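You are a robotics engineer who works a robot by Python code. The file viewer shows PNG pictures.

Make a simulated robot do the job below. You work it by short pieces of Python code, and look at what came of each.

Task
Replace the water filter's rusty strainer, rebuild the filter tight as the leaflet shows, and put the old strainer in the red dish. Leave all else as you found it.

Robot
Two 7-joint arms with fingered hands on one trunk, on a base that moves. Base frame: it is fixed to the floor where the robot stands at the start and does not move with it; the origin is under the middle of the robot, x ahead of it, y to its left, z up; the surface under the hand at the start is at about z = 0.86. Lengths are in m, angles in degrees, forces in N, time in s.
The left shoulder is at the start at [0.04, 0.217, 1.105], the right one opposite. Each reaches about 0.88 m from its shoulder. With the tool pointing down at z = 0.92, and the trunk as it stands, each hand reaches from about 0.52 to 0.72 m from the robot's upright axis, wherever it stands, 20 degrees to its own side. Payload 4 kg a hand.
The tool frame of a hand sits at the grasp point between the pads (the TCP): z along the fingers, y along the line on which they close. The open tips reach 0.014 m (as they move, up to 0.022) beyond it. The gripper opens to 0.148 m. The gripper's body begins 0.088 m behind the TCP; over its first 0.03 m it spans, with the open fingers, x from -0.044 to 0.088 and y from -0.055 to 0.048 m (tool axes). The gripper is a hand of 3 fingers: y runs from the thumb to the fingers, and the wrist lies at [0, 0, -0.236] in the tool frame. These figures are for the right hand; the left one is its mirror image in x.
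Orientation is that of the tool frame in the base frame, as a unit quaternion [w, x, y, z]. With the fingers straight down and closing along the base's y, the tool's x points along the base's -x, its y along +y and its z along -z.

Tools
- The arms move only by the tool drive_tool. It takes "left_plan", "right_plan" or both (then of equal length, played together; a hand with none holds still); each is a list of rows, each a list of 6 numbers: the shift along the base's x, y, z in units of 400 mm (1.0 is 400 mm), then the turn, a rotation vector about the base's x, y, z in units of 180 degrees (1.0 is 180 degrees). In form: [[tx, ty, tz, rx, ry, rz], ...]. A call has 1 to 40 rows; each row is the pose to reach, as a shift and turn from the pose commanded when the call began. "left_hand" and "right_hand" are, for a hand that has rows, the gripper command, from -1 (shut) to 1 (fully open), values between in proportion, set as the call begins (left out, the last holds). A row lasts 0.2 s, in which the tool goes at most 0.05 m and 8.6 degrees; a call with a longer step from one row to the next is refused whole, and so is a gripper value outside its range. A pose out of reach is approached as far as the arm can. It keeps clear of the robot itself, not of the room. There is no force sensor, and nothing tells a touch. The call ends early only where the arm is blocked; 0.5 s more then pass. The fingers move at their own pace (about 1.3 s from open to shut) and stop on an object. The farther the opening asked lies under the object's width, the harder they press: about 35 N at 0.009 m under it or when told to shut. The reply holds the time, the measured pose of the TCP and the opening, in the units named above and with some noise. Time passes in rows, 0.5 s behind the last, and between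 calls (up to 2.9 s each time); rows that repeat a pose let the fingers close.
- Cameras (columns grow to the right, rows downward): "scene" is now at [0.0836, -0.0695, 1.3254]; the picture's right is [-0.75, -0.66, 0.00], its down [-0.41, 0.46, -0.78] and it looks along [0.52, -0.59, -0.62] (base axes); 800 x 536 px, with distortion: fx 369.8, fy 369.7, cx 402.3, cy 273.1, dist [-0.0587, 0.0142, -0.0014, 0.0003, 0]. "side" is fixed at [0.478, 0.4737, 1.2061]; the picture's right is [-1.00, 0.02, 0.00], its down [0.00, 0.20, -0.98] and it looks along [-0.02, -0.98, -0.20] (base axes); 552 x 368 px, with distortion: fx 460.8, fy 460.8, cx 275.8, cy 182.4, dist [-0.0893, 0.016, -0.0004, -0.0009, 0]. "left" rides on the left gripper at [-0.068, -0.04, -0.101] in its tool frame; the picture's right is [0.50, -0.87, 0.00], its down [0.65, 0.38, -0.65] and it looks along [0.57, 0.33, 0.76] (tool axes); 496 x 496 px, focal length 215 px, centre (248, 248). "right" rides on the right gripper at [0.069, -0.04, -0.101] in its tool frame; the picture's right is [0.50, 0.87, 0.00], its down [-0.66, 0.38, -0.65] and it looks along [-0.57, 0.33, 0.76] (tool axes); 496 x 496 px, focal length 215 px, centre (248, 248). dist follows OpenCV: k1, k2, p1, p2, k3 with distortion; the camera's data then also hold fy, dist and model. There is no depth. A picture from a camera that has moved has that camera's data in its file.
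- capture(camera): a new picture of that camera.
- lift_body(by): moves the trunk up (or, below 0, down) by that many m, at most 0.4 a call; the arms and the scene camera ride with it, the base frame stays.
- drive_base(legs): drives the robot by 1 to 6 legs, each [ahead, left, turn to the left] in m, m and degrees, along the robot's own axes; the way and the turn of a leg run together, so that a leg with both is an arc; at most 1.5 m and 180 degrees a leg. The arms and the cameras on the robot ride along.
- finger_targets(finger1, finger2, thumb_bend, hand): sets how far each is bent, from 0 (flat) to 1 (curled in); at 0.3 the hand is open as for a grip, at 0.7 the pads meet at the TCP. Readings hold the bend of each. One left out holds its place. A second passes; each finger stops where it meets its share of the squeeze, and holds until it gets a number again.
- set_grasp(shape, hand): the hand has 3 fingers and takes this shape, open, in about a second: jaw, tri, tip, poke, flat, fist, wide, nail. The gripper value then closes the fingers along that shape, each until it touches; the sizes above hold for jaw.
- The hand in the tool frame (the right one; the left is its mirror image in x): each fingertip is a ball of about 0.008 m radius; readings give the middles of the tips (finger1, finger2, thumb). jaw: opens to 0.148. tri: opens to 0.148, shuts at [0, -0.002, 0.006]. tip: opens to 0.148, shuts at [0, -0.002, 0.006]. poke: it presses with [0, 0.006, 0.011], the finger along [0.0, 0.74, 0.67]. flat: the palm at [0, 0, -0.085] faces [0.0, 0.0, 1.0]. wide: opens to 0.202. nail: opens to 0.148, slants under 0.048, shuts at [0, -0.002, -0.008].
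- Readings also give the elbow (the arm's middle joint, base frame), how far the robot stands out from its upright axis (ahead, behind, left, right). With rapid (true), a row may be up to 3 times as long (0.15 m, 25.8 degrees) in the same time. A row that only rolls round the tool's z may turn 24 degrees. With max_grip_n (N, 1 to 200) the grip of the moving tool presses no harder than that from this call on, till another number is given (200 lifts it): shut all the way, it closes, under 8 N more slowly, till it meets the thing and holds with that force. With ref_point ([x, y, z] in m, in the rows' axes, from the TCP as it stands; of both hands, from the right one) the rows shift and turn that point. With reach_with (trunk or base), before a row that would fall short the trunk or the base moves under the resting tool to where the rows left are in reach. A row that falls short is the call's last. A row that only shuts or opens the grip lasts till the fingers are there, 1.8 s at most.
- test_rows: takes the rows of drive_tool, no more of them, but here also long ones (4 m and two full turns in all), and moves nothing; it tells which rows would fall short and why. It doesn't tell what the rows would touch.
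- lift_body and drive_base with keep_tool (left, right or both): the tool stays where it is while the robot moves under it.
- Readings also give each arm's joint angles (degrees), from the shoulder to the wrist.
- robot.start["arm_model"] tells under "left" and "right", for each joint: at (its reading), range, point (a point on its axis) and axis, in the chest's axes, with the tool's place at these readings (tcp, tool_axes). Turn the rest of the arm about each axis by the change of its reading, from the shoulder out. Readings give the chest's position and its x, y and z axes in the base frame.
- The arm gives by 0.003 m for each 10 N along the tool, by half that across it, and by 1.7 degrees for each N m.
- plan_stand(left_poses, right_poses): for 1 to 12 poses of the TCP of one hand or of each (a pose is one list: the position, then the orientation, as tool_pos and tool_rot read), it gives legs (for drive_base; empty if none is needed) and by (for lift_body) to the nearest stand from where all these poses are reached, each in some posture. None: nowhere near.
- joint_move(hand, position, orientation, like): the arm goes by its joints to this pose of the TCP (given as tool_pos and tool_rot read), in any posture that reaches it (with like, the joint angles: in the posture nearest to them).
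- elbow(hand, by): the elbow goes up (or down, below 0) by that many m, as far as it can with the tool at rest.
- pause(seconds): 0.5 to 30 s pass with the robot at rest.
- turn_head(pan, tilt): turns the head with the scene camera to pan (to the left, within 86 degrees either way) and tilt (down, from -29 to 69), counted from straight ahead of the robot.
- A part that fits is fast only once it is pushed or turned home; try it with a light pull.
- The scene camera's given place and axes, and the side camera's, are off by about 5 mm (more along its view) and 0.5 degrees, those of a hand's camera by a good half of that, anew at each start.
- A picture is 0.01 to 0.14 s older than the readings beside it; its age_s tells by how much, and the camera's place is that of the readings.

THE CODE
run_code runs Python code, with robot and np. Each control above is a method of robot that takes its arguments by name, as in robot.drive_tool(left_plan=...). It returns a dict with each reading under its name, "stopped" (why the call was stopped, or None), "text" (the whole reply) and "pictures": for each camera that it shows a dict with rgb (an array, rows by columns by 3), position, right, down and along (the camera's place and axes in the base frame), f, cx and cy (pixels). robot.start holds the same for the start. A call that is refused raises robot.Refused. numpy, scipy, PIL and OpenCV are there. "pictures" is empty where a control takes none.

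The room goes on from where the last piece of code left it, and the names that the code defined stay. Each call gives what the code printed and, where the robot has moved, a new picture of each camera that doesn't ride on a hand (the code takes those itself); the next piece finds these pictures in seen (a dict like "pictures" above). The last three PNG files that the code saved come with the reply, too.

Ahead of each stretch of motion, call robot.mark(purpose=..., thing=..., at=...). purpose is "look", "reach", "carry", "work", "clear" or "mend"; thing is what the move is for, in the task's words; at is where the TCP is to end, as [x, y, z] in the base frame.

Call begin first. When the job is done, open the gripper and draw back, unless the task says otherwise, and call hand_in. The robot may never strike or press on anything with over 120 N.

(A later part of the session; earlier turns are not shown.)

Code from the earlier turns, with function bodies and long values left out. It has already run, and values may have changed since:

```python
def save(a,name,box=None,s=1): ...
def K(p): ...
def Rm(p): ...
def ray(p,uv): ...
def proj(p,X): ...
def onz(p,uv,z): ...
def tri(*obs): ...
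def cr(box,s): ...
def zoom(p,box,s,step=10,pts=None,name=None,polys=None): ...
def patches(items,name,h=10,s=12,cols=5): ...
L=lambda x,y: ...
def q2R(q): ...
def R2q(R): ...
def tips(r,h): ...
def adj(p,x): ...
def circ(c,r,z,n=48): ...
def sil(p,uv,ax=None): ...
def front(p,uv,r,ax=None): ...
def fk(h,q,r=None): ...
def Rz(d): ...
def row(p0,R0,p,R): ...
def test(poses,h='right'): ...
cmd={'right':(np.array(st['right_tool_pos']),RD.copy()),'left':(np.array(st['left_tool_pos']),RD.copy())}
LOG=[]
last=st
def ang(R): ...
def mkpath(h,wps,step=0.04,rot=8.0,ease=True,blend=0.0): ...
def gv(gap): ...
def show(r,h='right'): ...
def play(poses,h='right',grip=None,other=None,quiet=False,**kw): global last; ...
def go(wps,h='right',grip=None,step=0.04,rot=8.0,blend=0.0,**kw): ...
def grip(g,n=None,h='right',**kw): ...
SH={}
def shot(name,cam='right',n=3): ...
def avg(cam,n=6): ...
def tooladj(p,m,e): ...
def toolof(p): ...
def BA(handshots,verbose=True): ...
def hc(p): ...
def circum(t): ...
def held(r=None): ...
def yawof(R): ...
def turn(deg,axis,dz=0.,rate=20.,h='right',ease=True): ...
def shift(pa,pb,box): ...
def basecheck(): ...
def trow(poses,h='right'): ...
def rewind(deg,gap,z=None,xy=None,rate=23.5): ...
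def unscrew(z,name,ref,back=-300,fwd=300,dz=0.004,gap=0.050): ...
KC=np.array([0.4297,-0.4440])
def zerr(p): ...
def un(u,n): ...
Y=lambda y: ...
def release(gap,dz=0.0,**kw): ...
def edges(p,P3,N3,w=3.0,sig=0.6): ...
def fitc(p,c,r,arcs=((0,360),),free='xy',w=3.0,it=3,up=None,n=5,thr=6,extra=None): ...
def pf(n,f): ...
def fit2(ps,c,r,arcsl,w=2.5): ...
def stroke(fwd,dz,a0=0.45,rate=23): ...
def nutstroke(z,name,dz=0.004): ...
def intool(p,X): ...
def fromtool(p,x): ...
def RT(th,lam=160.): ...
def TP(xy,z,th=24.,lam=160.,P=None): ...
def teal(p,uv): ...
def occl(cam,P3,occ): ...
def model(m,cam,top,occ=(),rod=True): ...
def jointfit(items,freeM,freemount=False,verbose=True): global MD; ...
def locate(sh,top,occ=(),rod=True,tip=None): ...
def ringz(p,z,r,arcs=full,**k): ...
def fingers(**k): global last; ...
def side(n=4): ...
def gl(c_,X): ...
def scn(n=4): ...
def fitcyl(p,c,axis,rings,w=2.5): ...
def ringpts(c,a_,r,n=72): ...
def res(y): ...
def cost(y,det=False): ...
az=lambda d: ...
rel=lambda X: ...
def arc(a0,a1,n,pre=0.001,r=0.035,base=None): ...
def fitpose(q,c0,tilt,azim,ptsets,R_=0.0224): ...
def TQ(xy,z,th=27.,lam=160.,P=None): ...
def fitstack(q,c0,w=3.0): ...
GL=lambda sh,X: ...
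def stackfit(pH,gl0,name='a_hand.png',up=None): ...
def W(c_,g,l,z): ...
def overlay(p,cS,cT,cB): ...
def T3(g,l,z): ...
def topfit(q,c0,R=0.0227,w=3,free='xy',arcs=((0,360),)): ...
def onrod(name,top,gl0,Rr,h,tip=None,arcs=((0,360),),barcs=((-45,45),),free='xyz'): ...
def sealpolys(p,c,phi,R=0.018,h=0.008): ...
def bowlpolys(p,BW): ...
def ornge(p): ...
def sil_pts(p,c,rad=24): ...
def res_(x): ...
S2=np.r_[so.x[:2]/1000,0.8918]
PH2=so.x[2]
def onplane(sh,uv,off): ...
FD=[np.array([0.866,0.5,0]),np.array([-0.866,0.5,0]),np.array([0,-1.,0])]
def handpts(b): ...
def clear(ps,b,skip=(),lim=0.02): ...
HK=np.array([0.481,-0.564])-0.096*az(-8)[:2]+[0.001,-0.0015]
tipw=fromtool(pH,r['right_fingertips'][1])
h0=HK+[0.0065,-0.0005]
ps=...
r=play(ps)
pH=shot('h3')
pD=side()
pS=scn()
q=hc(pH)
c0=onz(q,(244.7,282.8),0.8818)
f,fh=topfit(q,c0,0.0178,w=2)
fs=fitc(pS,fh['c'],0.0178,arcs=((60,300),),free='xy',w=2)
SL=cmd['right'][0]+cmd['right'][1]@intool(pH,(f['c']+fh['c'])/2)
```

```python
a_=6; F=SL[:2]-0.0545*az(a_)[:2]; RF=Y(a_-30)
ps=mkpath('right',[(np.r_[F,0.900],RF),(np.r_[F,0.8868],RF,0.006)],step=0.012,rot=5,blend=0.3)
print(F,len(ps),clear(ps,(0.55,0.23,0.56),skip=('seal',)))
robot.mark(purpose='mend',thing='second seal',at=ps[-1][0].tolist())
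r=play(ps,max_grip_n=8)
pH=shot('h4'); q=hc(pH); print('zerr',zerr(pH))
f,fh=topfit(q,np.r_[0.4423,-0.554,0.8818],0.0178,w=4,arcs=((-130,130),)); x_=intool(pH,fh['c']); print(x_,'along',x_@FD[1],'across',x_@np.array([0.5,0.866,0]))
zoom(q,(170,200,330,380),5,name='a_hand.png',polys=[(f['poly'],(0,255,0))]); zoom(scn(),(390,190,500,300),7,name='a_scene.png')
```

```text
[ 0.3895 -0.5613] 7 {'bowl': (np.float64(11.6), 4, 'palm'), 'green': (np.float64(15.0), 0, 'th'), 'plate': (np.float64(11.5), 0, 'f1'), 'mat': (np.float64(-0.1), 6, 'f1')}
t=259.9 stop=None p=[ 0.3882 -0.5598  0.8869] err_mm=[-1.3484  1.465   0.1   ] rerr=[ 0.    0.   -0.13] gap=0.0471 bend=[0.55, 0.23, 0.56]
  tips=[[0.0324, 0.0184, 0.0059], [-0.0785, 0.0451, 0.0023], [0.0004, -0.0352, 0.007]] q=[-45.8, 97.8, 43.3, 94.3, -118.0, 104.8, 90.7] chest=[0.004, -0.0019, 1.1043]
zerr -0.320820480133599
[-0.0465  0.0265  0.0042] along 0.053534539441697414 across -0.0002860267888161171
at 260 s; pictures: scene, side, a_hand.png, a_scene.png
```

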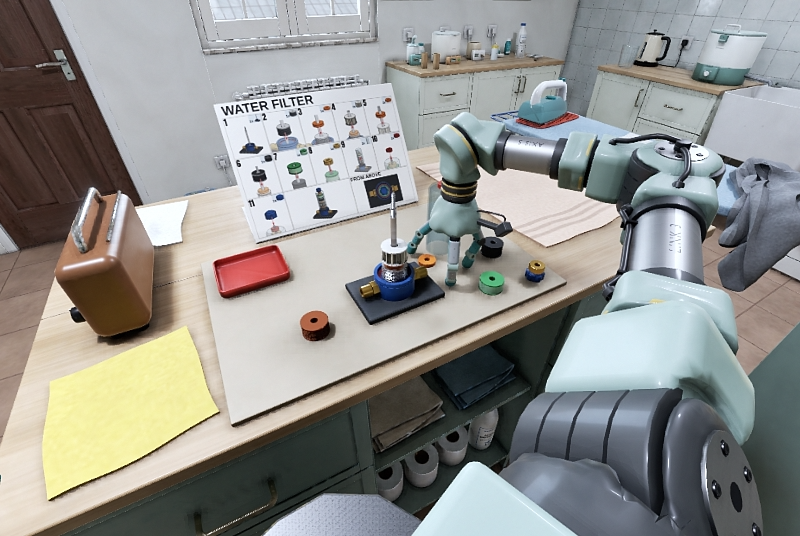

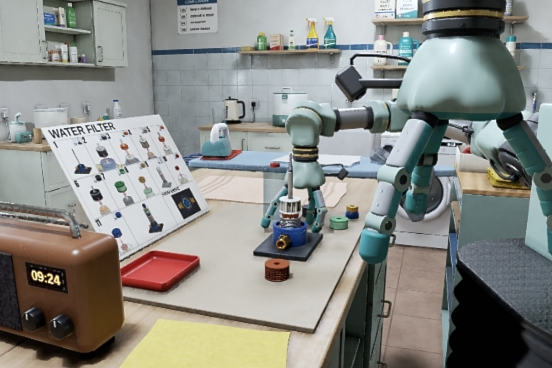

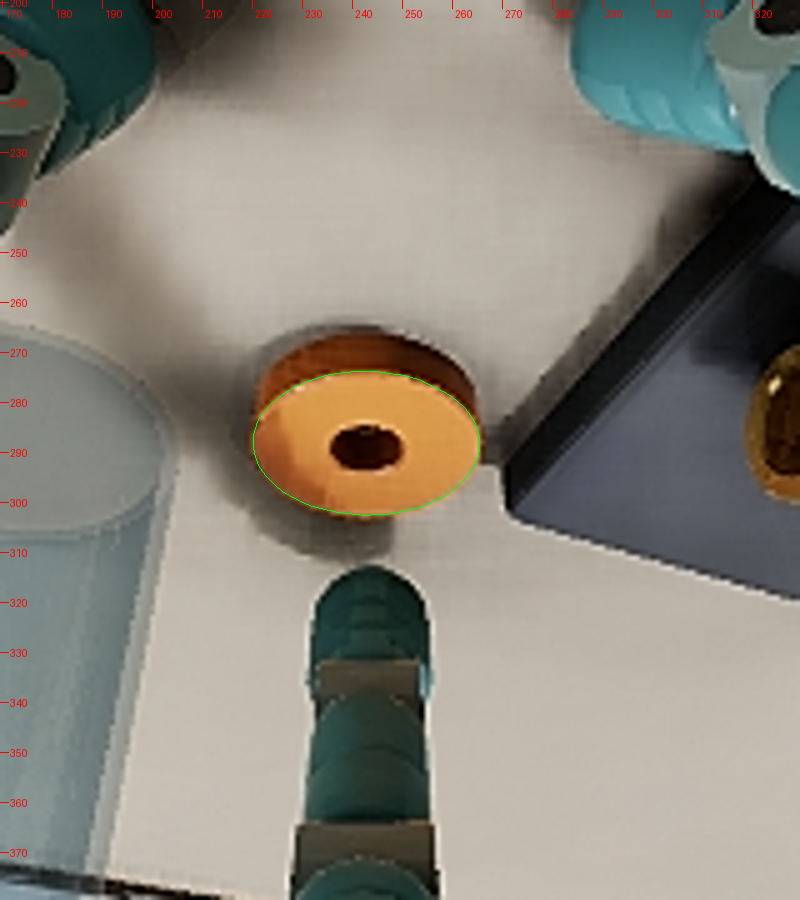

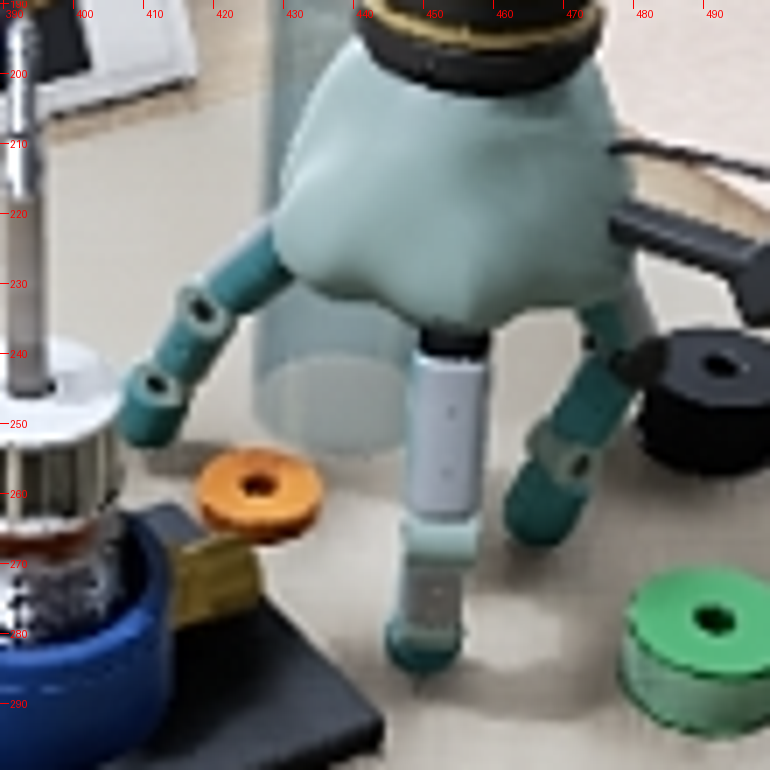

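```python
r=fingers(finger2=0.585)
pH=shot('h5',n=1); q=hc(pH); zoom(q,(170,170,330,350),5,name='a_hand0.png')
c_h=onz(q,(243,265),0.8818)
```

```text
t=261.3 stop=None p=[ 0.3884 -0.5607  0.8853] err_mm=[-1.1484  0.565  -1.5   ] rerr=[-0.16 -0.2  -0.13] gap=0.0472 bend=[0.55, 0.36, 0.56]
  tips=[[0.0324, 0.0184, 0.0059], [-0.0593, 0.0349, 0.0103], [0.0006, -0.0365, 0.0062]] q=[-45.8, 97.8, 43.4, 94.3, -118.0, 104.8, 90.7] chest=[0.0039, -0.0018, 1.1043]
at 262 s; pictures: scene, side, a_hand0.png
```

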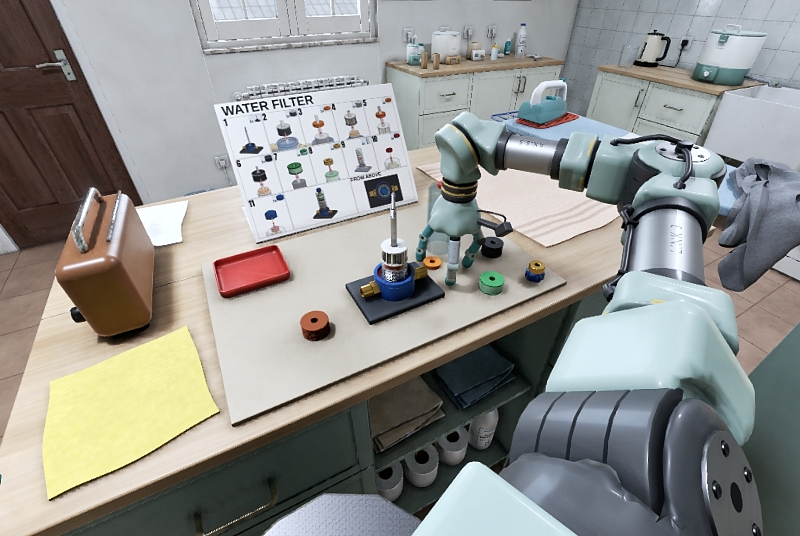

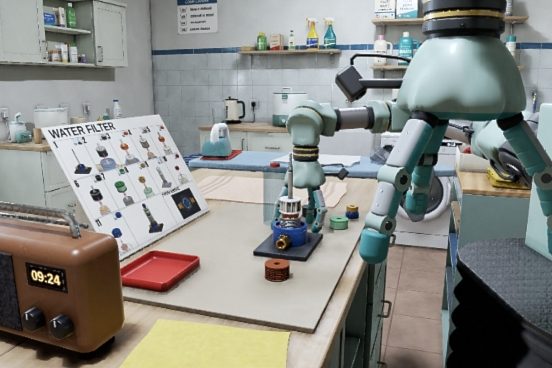

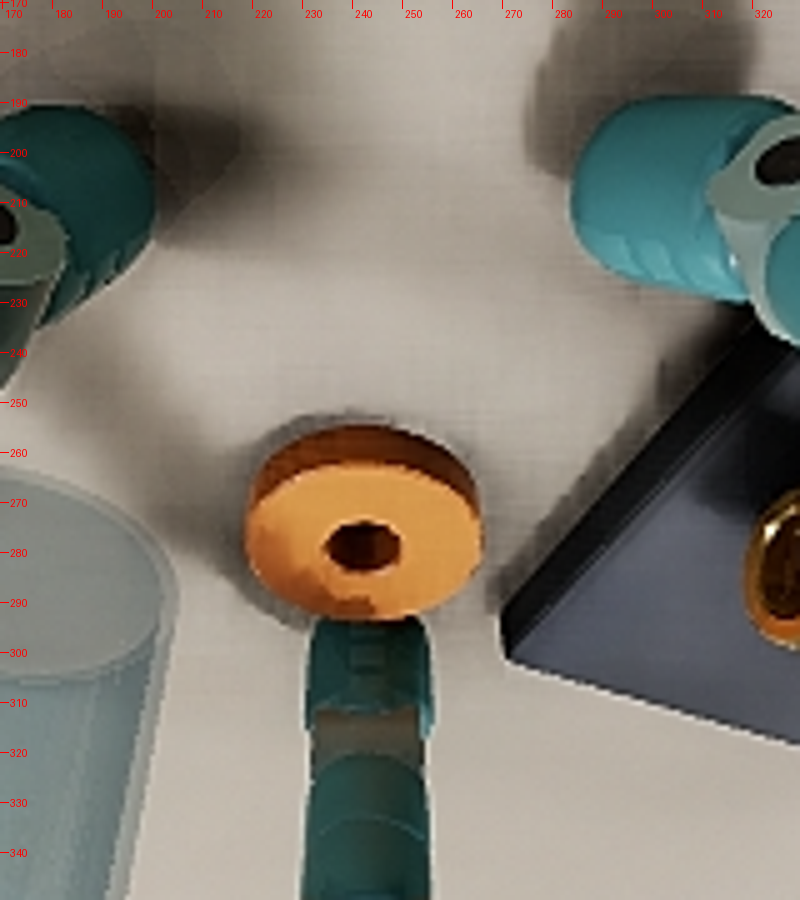

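```python
r=play([(np.r_[F,0.8893],RF)]*3)
pH=shot('h6',n=1); q=hc(pH); zoom(q,(170,170,330,350),5,name='a_hand0.png'); print(zerr(pH))
```

```text
t=263.2 stop=None p=[ 0.3882 -0.562   0.8899] err_mm=[-1.3484 -0.735   0.6   ] rerr=[-0.05 -0.22 -0.13] gap=0.0472 bend=[0.55, 0.41, 0.56]
  tips=[[0.0324, 0.0184, 0.0059], [-0.0518, 0.03, 0.012], [0.0006, -0.0365, 0.0062]] q=[-45.2, 97.7, 43.3, 94.2, -118.3, 105.4, 90.2] chest=[0.0039, -0.0018, 1.1043]
0.500296797852462
at 264 s; pictures: scene, side, a_hand0.png
```

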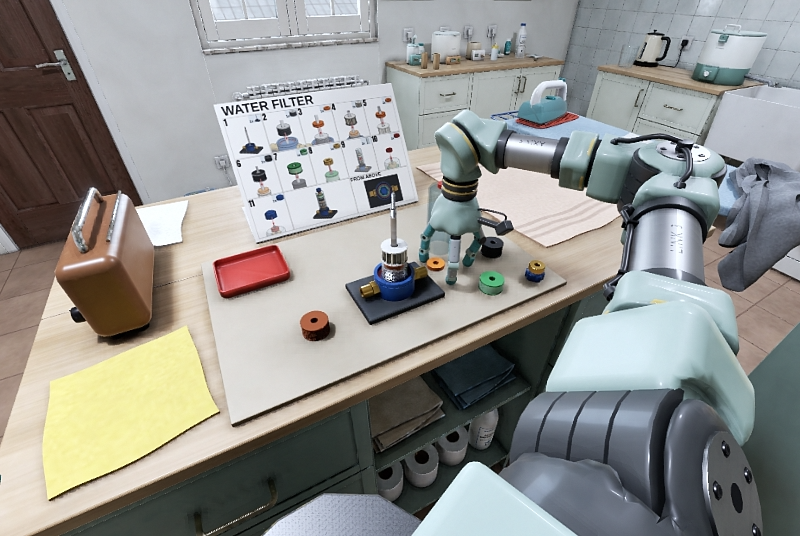

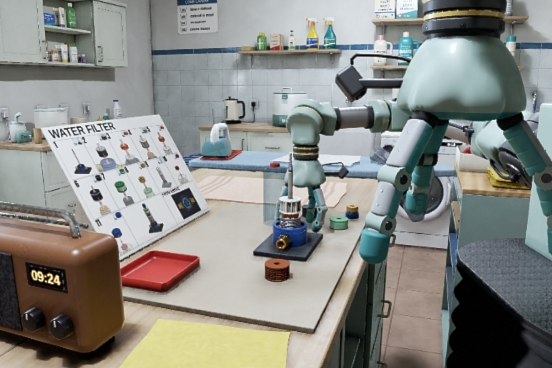

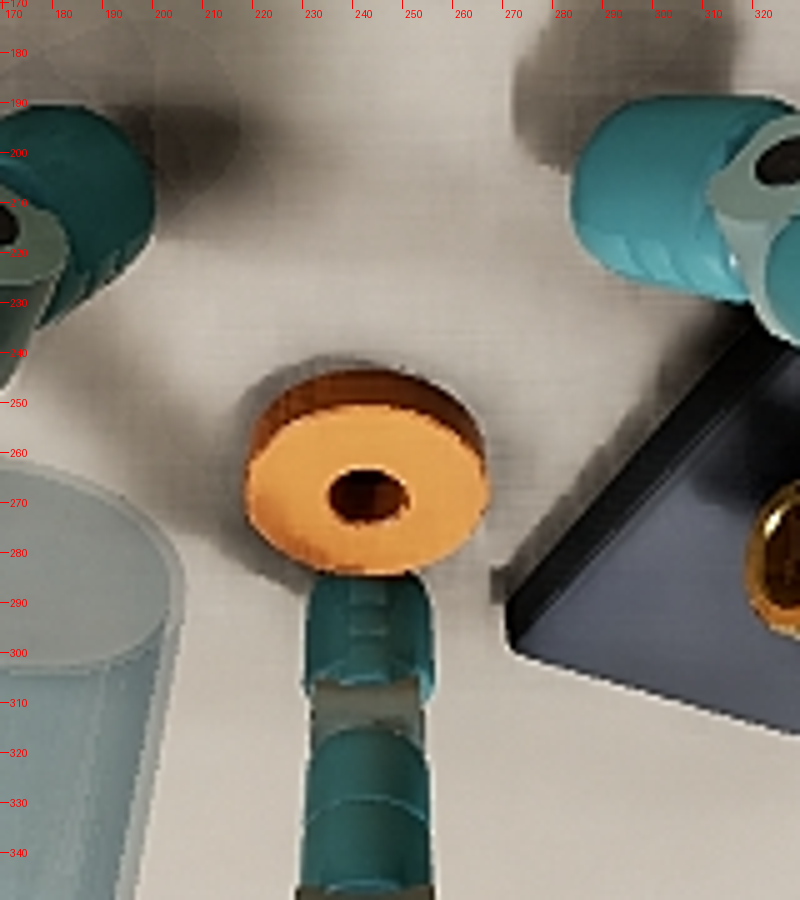

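```python
rows=set()
for r_ in LOG:
    if 'right_bend' in r_:
        for b_,t_ in zip(r_['right_bend'],r_['right_fingertips']):
            if b_<0.5: rows.add((b_,round(float(np.hypot(*t_[:2])),3),round(t_[2],3)))
print(sorted(rows))
print(last['text'])
zoom(scn(),(400,215,480,295),11,name='a_scene.png')
```

```text
[(0.23, 0.091, 0.002), (0.33, 0.076, 0.005), (0.36, 0.069, 0.01), (0.41, 0.06, 0.012), (0.46, 0.051, 0.007), (0.46, 0.052, 0.006), (0.48, 0.049, 0.006), (0.48, 0.049, 0.007), (0.49, 0.047, 0.006)]
t: 263.2
left_tool_pos: [0.3293, 0.1209, 1.0917]
left_tool_rot: [-0.002, -0.002, 1.0, 0.002]
left_finger_gap: 0.1478
left_shape: jaw
left_bend: [0.3, 0.3, 0.3]
left_fingertips: [[-0.071, 0.0418, 0.0057], [0.0715, 0.0411, 0.0063], [0.0007, -0.0816, 0.006]]
left_joint angles: [123.6, 34.4, -84.2, 121.5, -92.8, 117.7, -39.0]
left_elbow: [0.3008, 0.3967, 1.2816]
right_tool_pos: [0.3882, -0.562, 0.8899]
right_tool_rot: [0.002, 0.209, 0.978, 0.0]
right_finger_gap: 0.0472
right_shape: fingers
right_bend: [0.55, 0.41, 0.56]
right_fingertips: [[0.0324, 0.0184, 0.0059], [-0.0518, 0.03, 0.012], [0.0006, -0.0365, 0.0062]]
right_joint angles: [-45.2, 97.7, 43.3, 94.2, -118.3, 105.4, 90.2]
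right_elbow: [0.1043, -0.5754, 1.1375]
right joints allow a turn about the tool's z of: [80.0, -260.0]
trunk travel left (down, up): [-0.275, 0.231]
robot x, y, heading: [0.0, -0.0037, 0.2]
stands out: [0.461, 0.276, 0.461, 0.648]
chest position: [0.0039, -0.0018, 1.1043]
chest axes: [[1.0, 0.0, -0.0033], [0.0, 1.0, 0.0015], [0.0033, -0.0015, 1.0]]
head pan, tilt: [-48.4, 38.1]
at 264 s; pictures: a_scene.png
```

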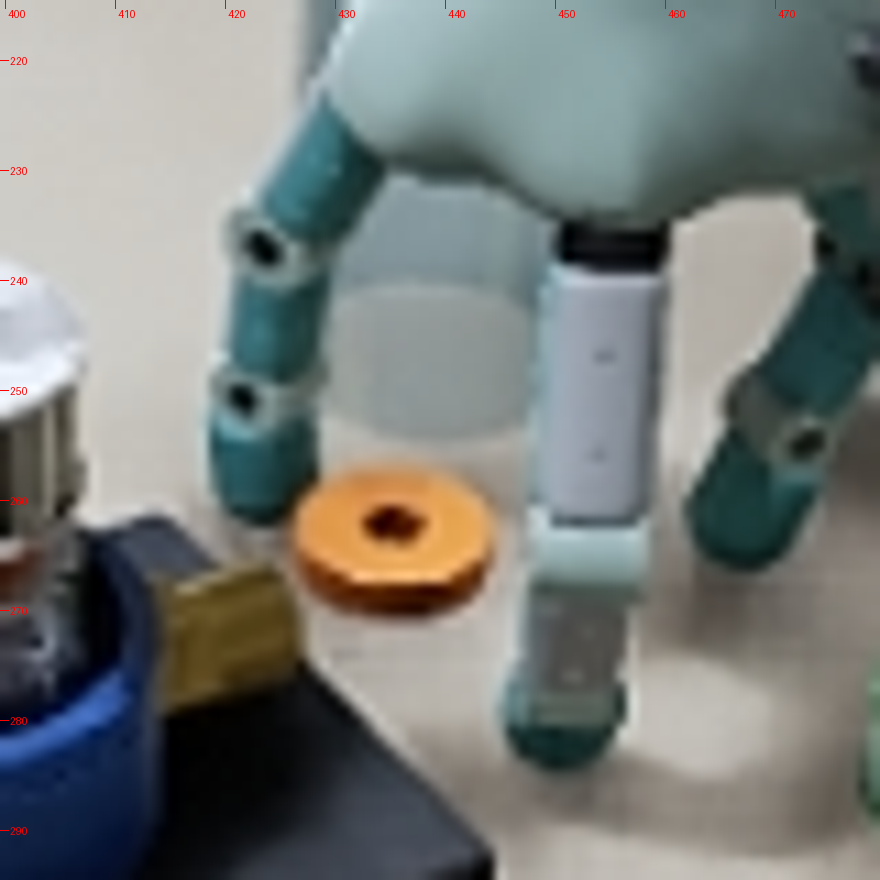

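```python
r=play([(np.r_[F,0.8905],RF)])
pH=shot('h7',n=1); q=hc(pH); zoom(q,(170,170,330,350),5,name='a_hand0.png'); print(zerr(pH))
```

```text
t=263.9 stop=None p=[ 0.3883 -0.5619  0.8904] err_mm=[-1.2484 -0.635  -0.1   ] rerr=[-0.07 -0.34 -0.13] gap=0.0472 bend=[0.55, 0.42, 0.56]
  tips=[[0.0324, 0.0184, 0.0059], [-0.0498, 0.0293, 0.0131], [0.0006, -0.0365, 0.0062]] q=[-45.2, 97.6, 43.4, 94.3, -118.3, 105.5, 90.2] chest=[0.0039, -0.0017, 1.1043]
-0.2842700446904489
at 264 s; pictures: scene, side, a_hand0.png
```

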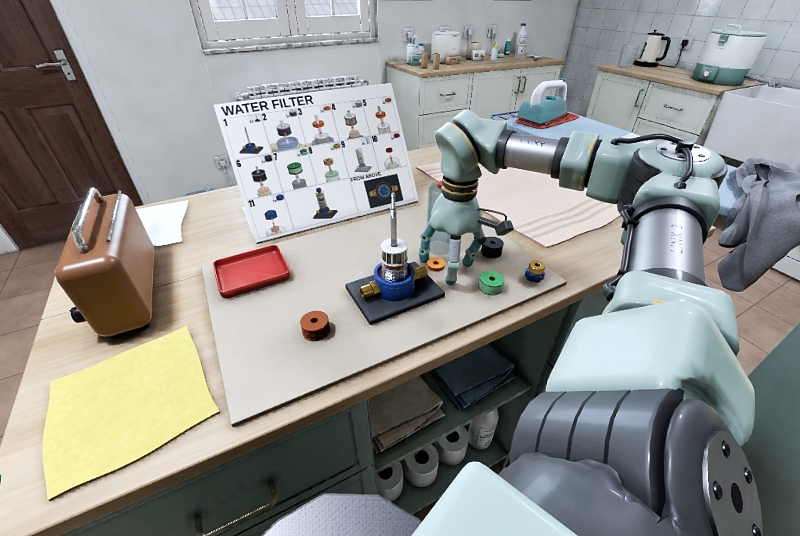

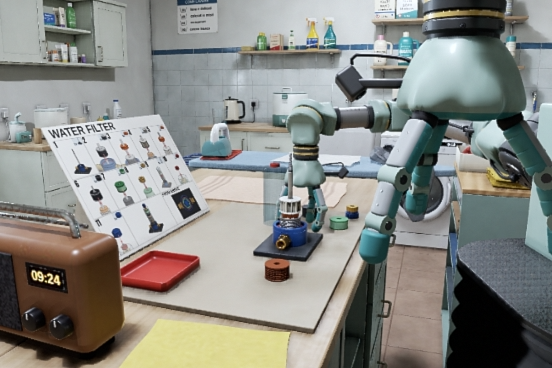

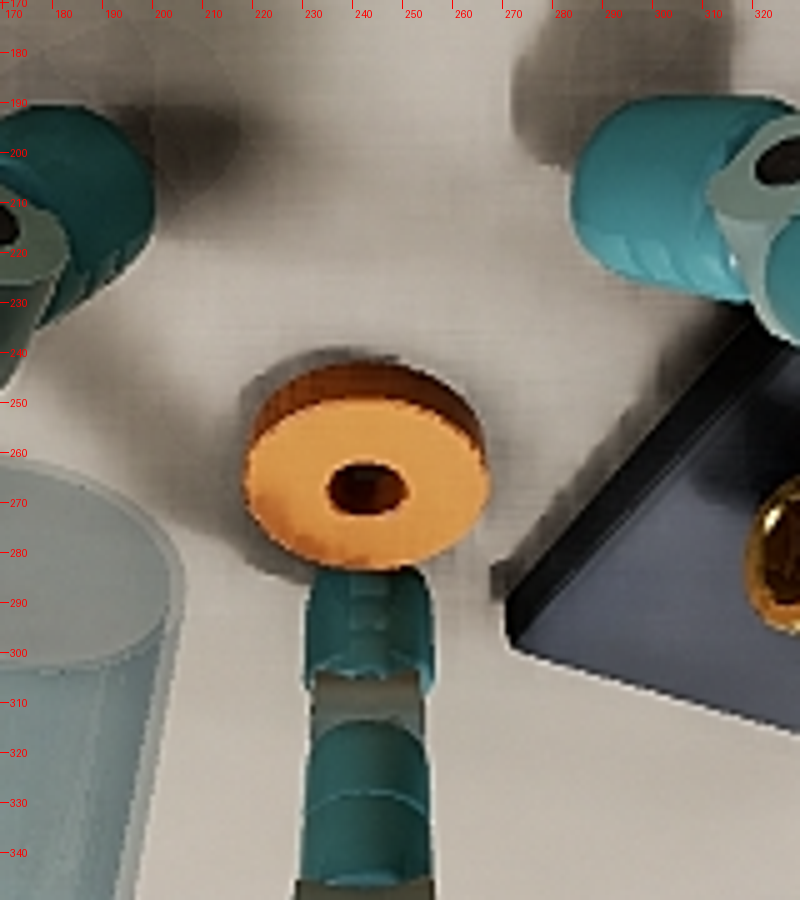

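```python
for nm,uv in (('h4',(242.8,289)),('h5',(242.3,278.7)),('h6',(243.2,268.7)),('h7',(243.2,267.2))):
    q=hc(SH[nm]); c0=onz(q,uv,0.8818)
    f=fitc(q,c0,0.018,arcs=((-150,150),),free='xyz',w=2); print(nm,SH[nm]['cmd'][0][2],intool(SH[nm],f['c'])*1000,f['c'],f['med'])
c_=locate(SH['h7'],0.9795)
print(c_['t'])
f=fitc(c_,onz(c_,(243.2,267.2),0.8818),0.018,arcs=((-150,150),),free='xyz',w=2); print(f['c'])
save(SH['h7']['rgb'],'a_hand.png',s=2)
```

```text
h4 0.8868 [-47.0835  26.7662   4.8349] [ 0.4426 -0.5544  0.8812] 0.11603742395315131
h5 0.8868 [-37.4969  20.9848   5.7185] [ 0.4317 -0.5559  0.8829] 0.17283925227067481
h6 0.8893 [-29.587   17.1713   7.9447] [ 0.4208 -0.5573  0.8819] 0.20459087915773444
h7 0.8905 [-28.8691  16.6241   8.5288] [ 0.4199 -0.5572  0.8816] 0.16876457210186546
   n 30 med 0.13 d [ 0.7 -0.4 -0.2] [ 0.01  0.05 -0.07] true-cmd [-2.2  0.2 -0.8] tip None
[ 0.3874 -0.5611  0.8897]
[ 0.4206 -0.5577  0.8813]
at 264 s; pictures: a_hand.png
```

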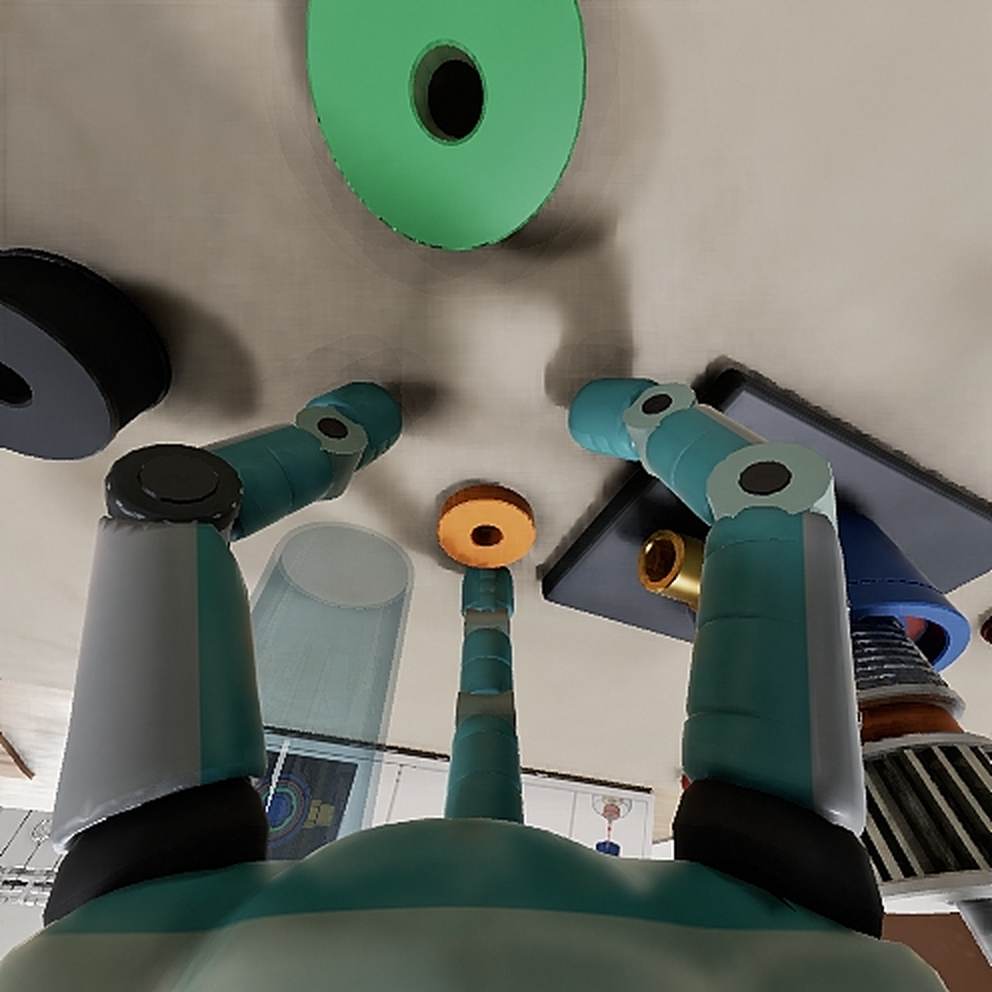

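```python
r=play([(np.r_[F,z],RF) for z in (0.8905,0.8905,0.8895,0.8885)],grip=gv(0.042),max_grip_n=12)
pH=shot('h8',n=2); q=hc(pH); zoom(q,(170,170,330,350),5,name='a_hand0.png'); print(zerr(pH))
```

```text
t=266.8 stop=None p=[ 0.3887 -0.5616  0.8897] err_mm=[-0.8484 -0.335   1.2   ] rerr=[ 0.    0.   -0.13] gap=0.0432 bend=[0.59, 0.59, 0.58]
  tips=[[0.0245, 0.0146, 0.0053], [-0.0247, 0.0147, 0.006], [0.0002, -0.0287, 0.0062]] q=[-45.4, 97.9, 43.3, 94.1, -118.0, 105.3, 90.3] chest=[0.0039, -0.0019, 1.1043]
1.4069789396163879
at 267 s; pictures: scene, side, a_hand0.png
```

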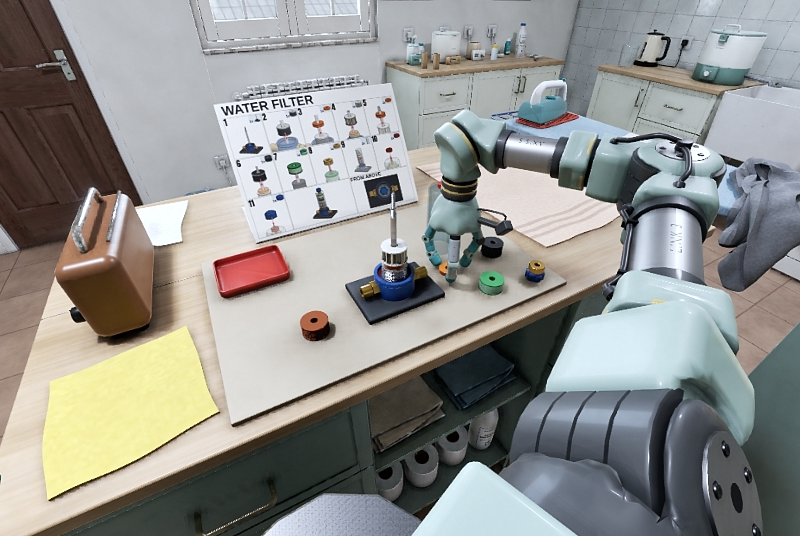

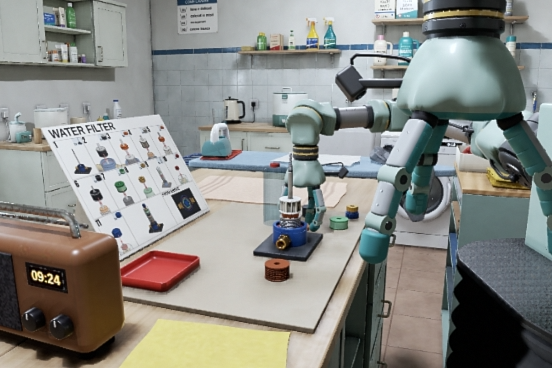

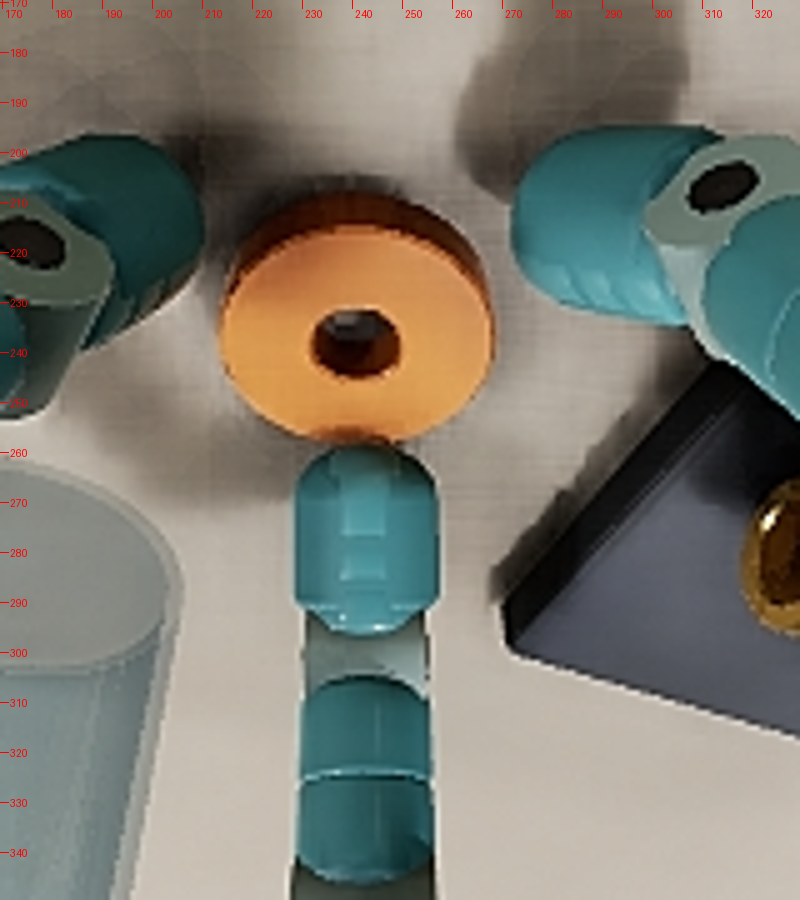

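```python
c0=onz(q,(240.7,238.3),0.8818)
f=fitc(q,c0,0.018,arcs=((-160,160),),free='xyz',w=2); xs=intool(pH,f['c']); print(xs*1000,f['c'],f['med'])
f=fitc(q,c0,0.0178,arcs=((-160,160),),free='xyz',w=2); print(intool(pH,f['c'])*1000,f['c'],f['med'])
c_=locate(pH,0.9795); print(c_['t'])
zoom(scn(),(410,225,480,295),13,name='a_scene.png')
```

```text
[-6.0902  2.4971  8.9853] [ 0.3947 -0.561   0.8811] 0.2095105252822998
[-5.2213  2.0528  7.7499] [ 0.3937 -0.561   0.8824] 0.2093043526742654
   n 28 med 0.13 d [-0.1  0.3 -0.5] [0.05 0.12 0.  ] true-cmd [-1.8  0.9  1. ] tip None
[ 0.3878 -0.5604  0.8895]
at 267 s; pictures: a_scene.png
```

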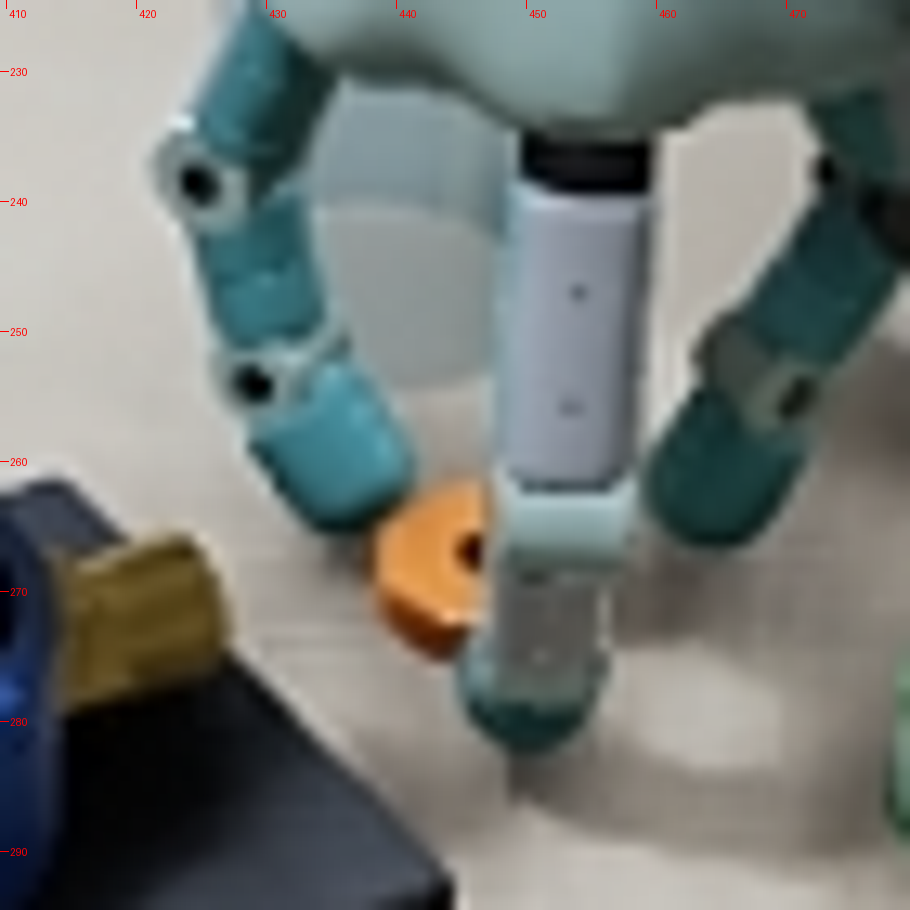

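```python
F2=F+(RF@np.array([-0.0056-0.0003,0.0023-0.0012,0]))[:2]
robot.mark(purpose='reach',thing='second seal',at=np.r_[F2,0.8852].tolist())
print(clear([(np.r_[F2+[-0.0018,0.001],0.886],RF)],(0.59,0.59,0.59),skip=('seal',)))
r=go([(np.r_[F2,0.8852],RF)],step=0.005)
pH=shot('h9'); q=hc(pH); print(zerr(pH))
f=fitc(q,fromtool(pH,(0.0003,0.0012,0.005)),0.0179,arcs=((-45,45),(100,160),(200,260)),free='xyz',w=3); xs=intool(pH,f['c']); print(xs*1000,f['c'],f['med'])
zoom(q,(180,170,310,300),7,name='a_hand0.png',polys=[(f['poly'],(0,255,0))]); zoom(scn(),(410,225,480,295),13,name='a_scene.png')
```

```text
{'bowl': (np.float64(8.4), 0, 'palm'), 'plate': (np.float64(17.6), 0, 'f1'), 'mat': (np.float64(-0.6), 0, 'f1')}
t=267.7 stop=None p=[ 0.3941 -0.5619  0.8855] err_mm=[-1.2857  0.7598  0.3   ] rerr=[ 0.11 -0.02 -0.01] gap=0.0432 bend=[0.59, 0.59, 0.58]
  tips=[[0.0245, 0.0146, 0.0053], [-0.0247, 0.0147, 0.006], [0.0002, -0.0287, 0.0062]] q=[-46.7, 98.9, 43.2, 92.9, -116.6, 103.4, 90.7] chest=[0.004, -0.0019, 1.1043]
0.39459875880587525
[1.2248 0.523  3.4857] [ 0.3929 -0.5597  0.8822] 0.14289279460618215
at 268 s; pictures: scene, side, a_hand0.png, a_scene.png
```

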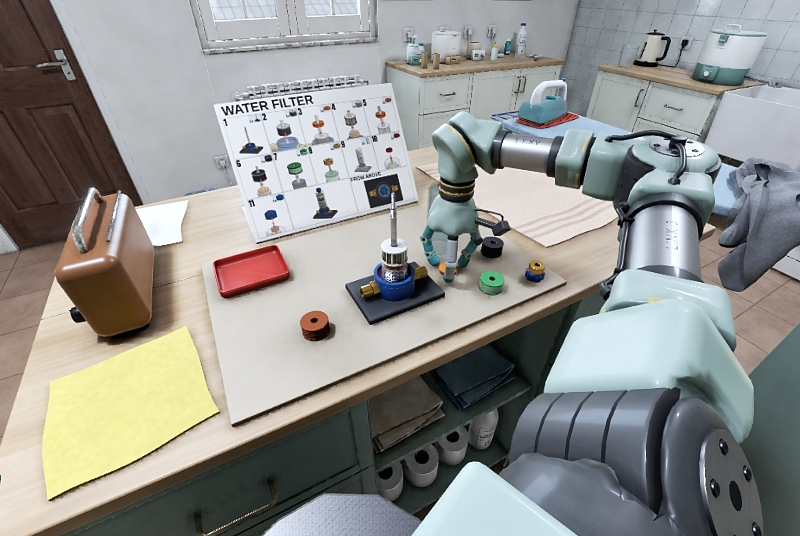

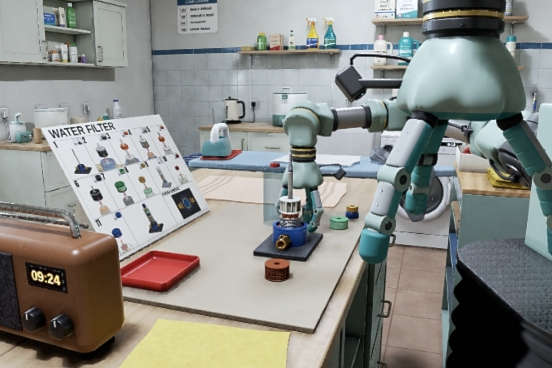

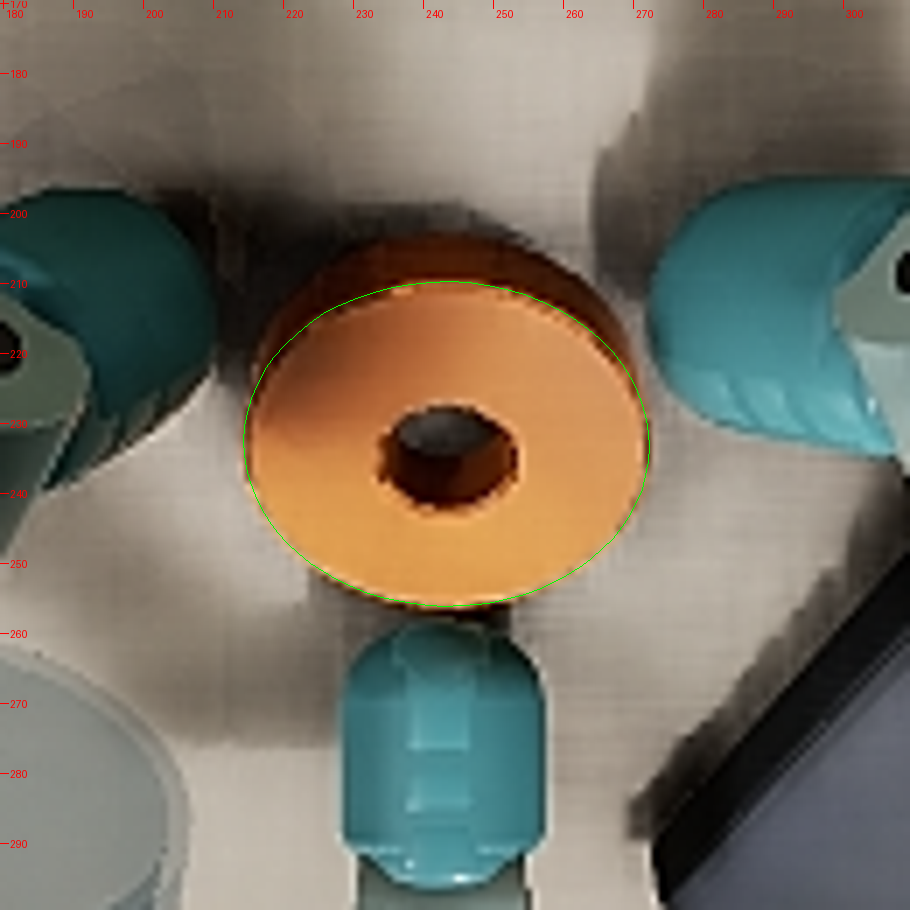

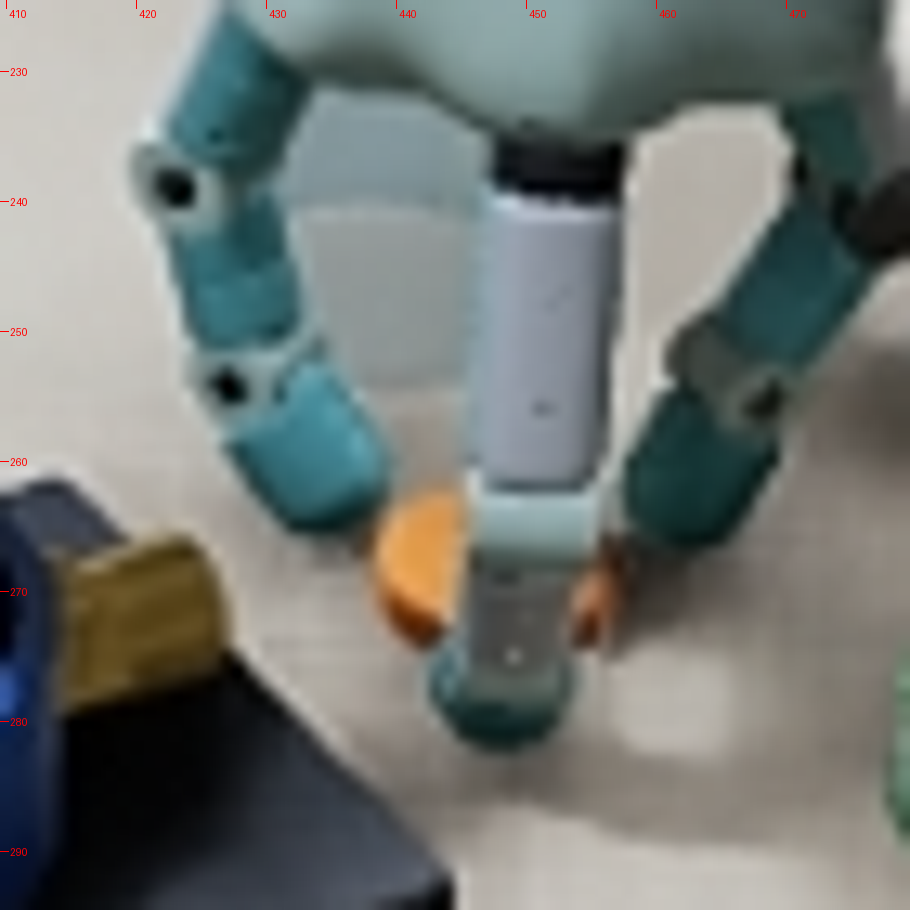

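```python
r=play([(np.r_[F2,0.8847],RF)]*2,grip=-1,max_grip_n=8)
pH=shot('h10',n=2); q=hc(pH)
SA=((-40,40),(100,150),(210,260))
f=fitc(q,fromtool(pH,(0.0003,0.0012,0.0035)),0.0179,arcs=SA,free='xyz',w=3); print(intool(pH,f['c'])*1000,f['med'],zerr(pH))
if r['right_finger_gap']<0.034:
    robot.mark(purpose='carry',thing='second seal',at=[*KC,0.993])
    r=go([(np.r_[F2,0.889],RF,0.004),(np.r_[F2+[-0.002,0.001],0.898],RF,0.008)])
    pH=shot('h11'); q=hc(pH)
    f=fitc(q,fromtool(pH,(0.0003,0.0012,0.0035)),0.0179,arcs=SA,free='xyz',w=3); print(intool(pH,f['c'])*1000,f['med'],zerr(pH))
zoom(q,(180,170,310,300),7,name='a_hand0.png',polys=[(f['poly'],(0,255,0))]); zoom(scn(),(410,220,480,290),13,name='a_scene.png')
```

```text
t=268.8 stop=None p=[ 0.3935 -0.5621  0.8843] err_mm=[-1.8857  0.5598 -0.4   ] rerr=[-0.02 -0.11 -0.13] gap=0.0332 bend=[0.62, 0.63, 0.61]
  tips=[[0.0197, 0.0119, 0.0043], [-0.0186, 0.0109, 0.0046], [-0.0002, -0.0247, 0.0043]] q=[-46.9, 99.0, 43.1, 92.8, -116.4, 103.1, 90.8] chest=[0.004, -0.002, 1.1043]
[ 1.6662 -0.8151  1.61  ] 0.21346785024213596 0.1463310601238499
t=270.0 stop=None p=[ 0.3918 -0.5601  0.8986] err_mm=[-1.5857  1.5598  0.6   ] rerr=[-0.02 -0.11 -0.13] gap=0.0319 bend=[0.62, 0.62, 0.61]
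  tips=[[0.0197, 0.0111, 0.0059], [-0.0191, 0.0114, 0.0068], [-0.0006, -0.0244, 0.0052]] q=[-44.4, 98.8, 42.9, 93.4, -117.7, 106.2, 89.7] chest=[0.0038, -0.0019, 1.1043]
[ 1.0957 -0.282   2.5944] 0.10487946094048342 0.5230747270078551
at 270 s; pictures: scene, side, a_hand0.png, a_scene.png
```

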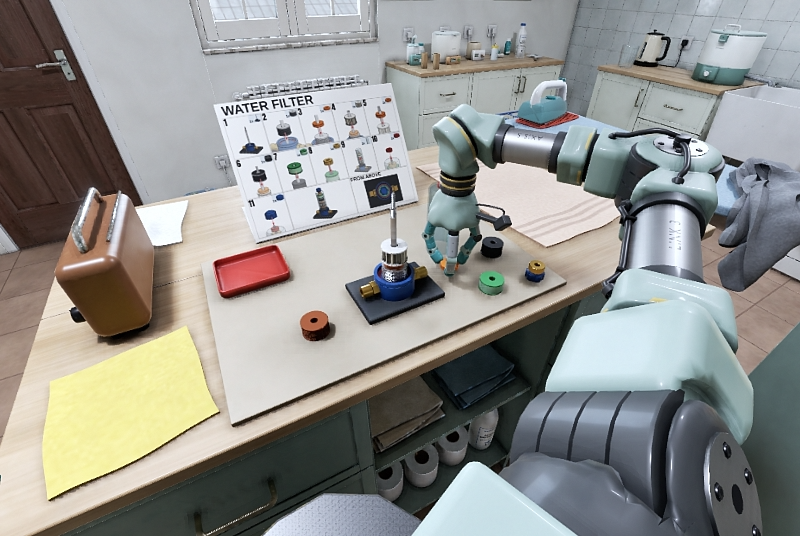

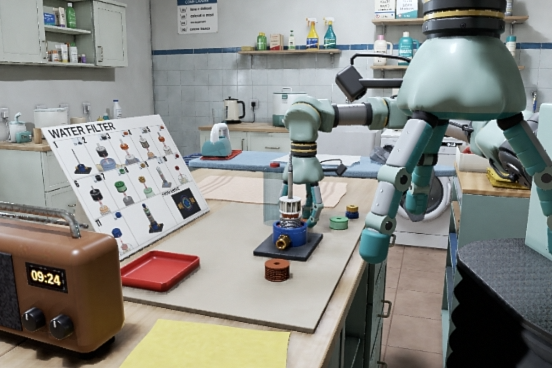

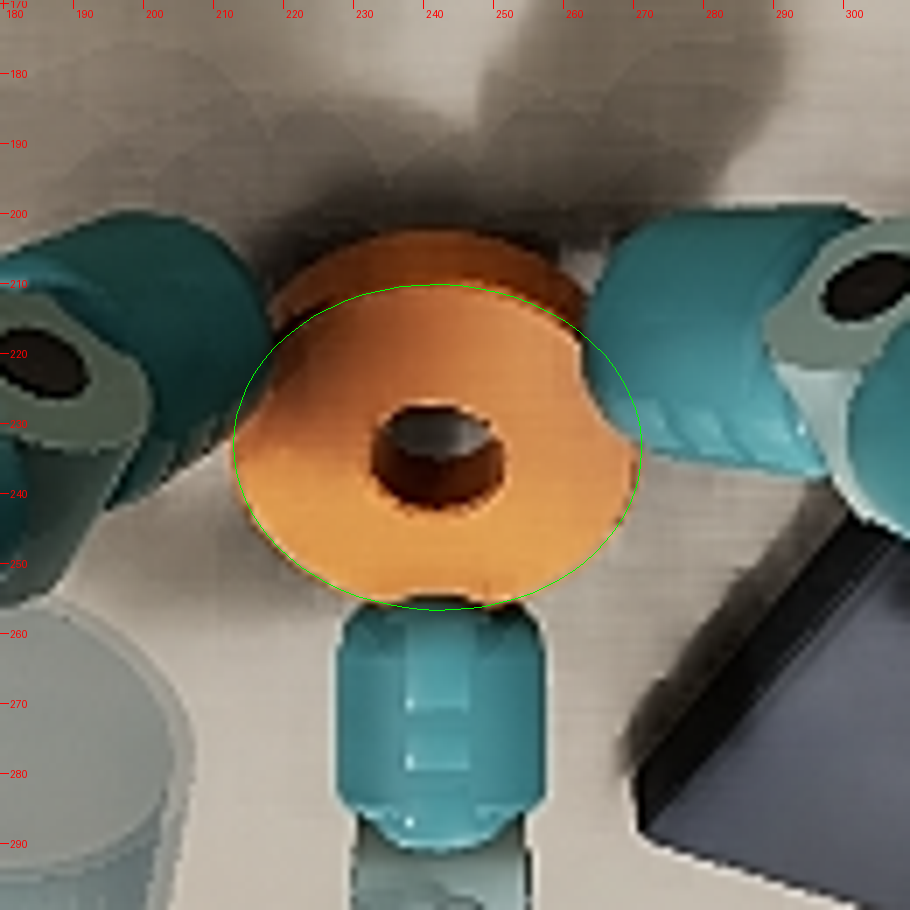

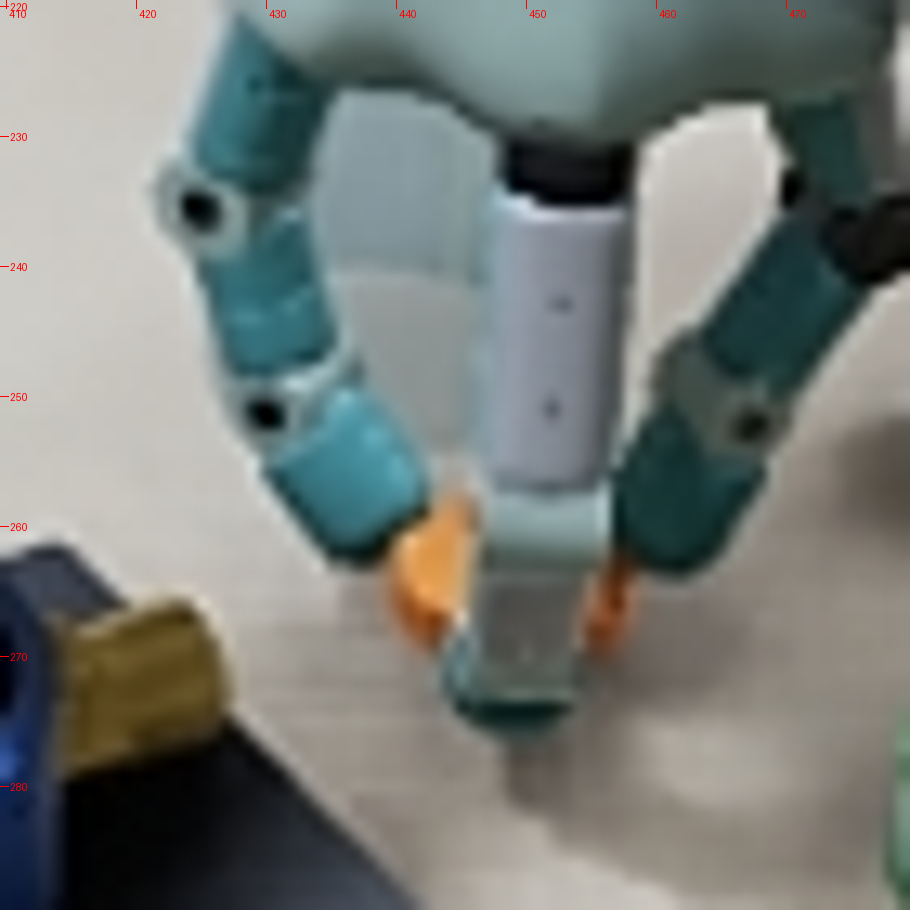

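```python
r=go([(np.r_[F2+[-0.008,0.004],0.925],RF)],step=0.012)
pH=shot('h12'); print(shift(SH['h11'],pH,(228,222,256,246)),shift(SH['h11'],pH,(228,256,258,290)))
q=hc(pH); f=fitc(q,fromtool(pH,(0.001,0.0,0.0028)),0.0179,arcs=SA,free='xyz',w=2); print(intool(pH,f['c'])*1000,f['med'])
zoom(q,(180,170,310,300),7,name='a_hand0.png',polys=[(f['poly'],(0,255,0))])
```

```text
t=271.1 stop=None p=[ 0.3873 -0.5584  0.9249] err_mm=[-0.0857  0.2598 -0.1   ] rerr=[-0.02 -0.11 -0.13] gap=0.033 bend=[0.62, 0.63, 0.61]
  tips=[[0.0202, 0.0122, 0.0055], [-0.0189, 0.0111, 0.0051], [0.0001, -0.0241, 0.0051]] q=[-39.3, 98.6, 42.5, 94.2, -120.2, 112.5, 87.2] chest=[0.0039, -0.0018, 1.1043]
[-0.14  1.69] [-0.23  0.22]
[ 0.7615 -0.0819  2.6797] 0.23272936070540284
at 271 s; pictures: scene, side, a_hand0.png
```

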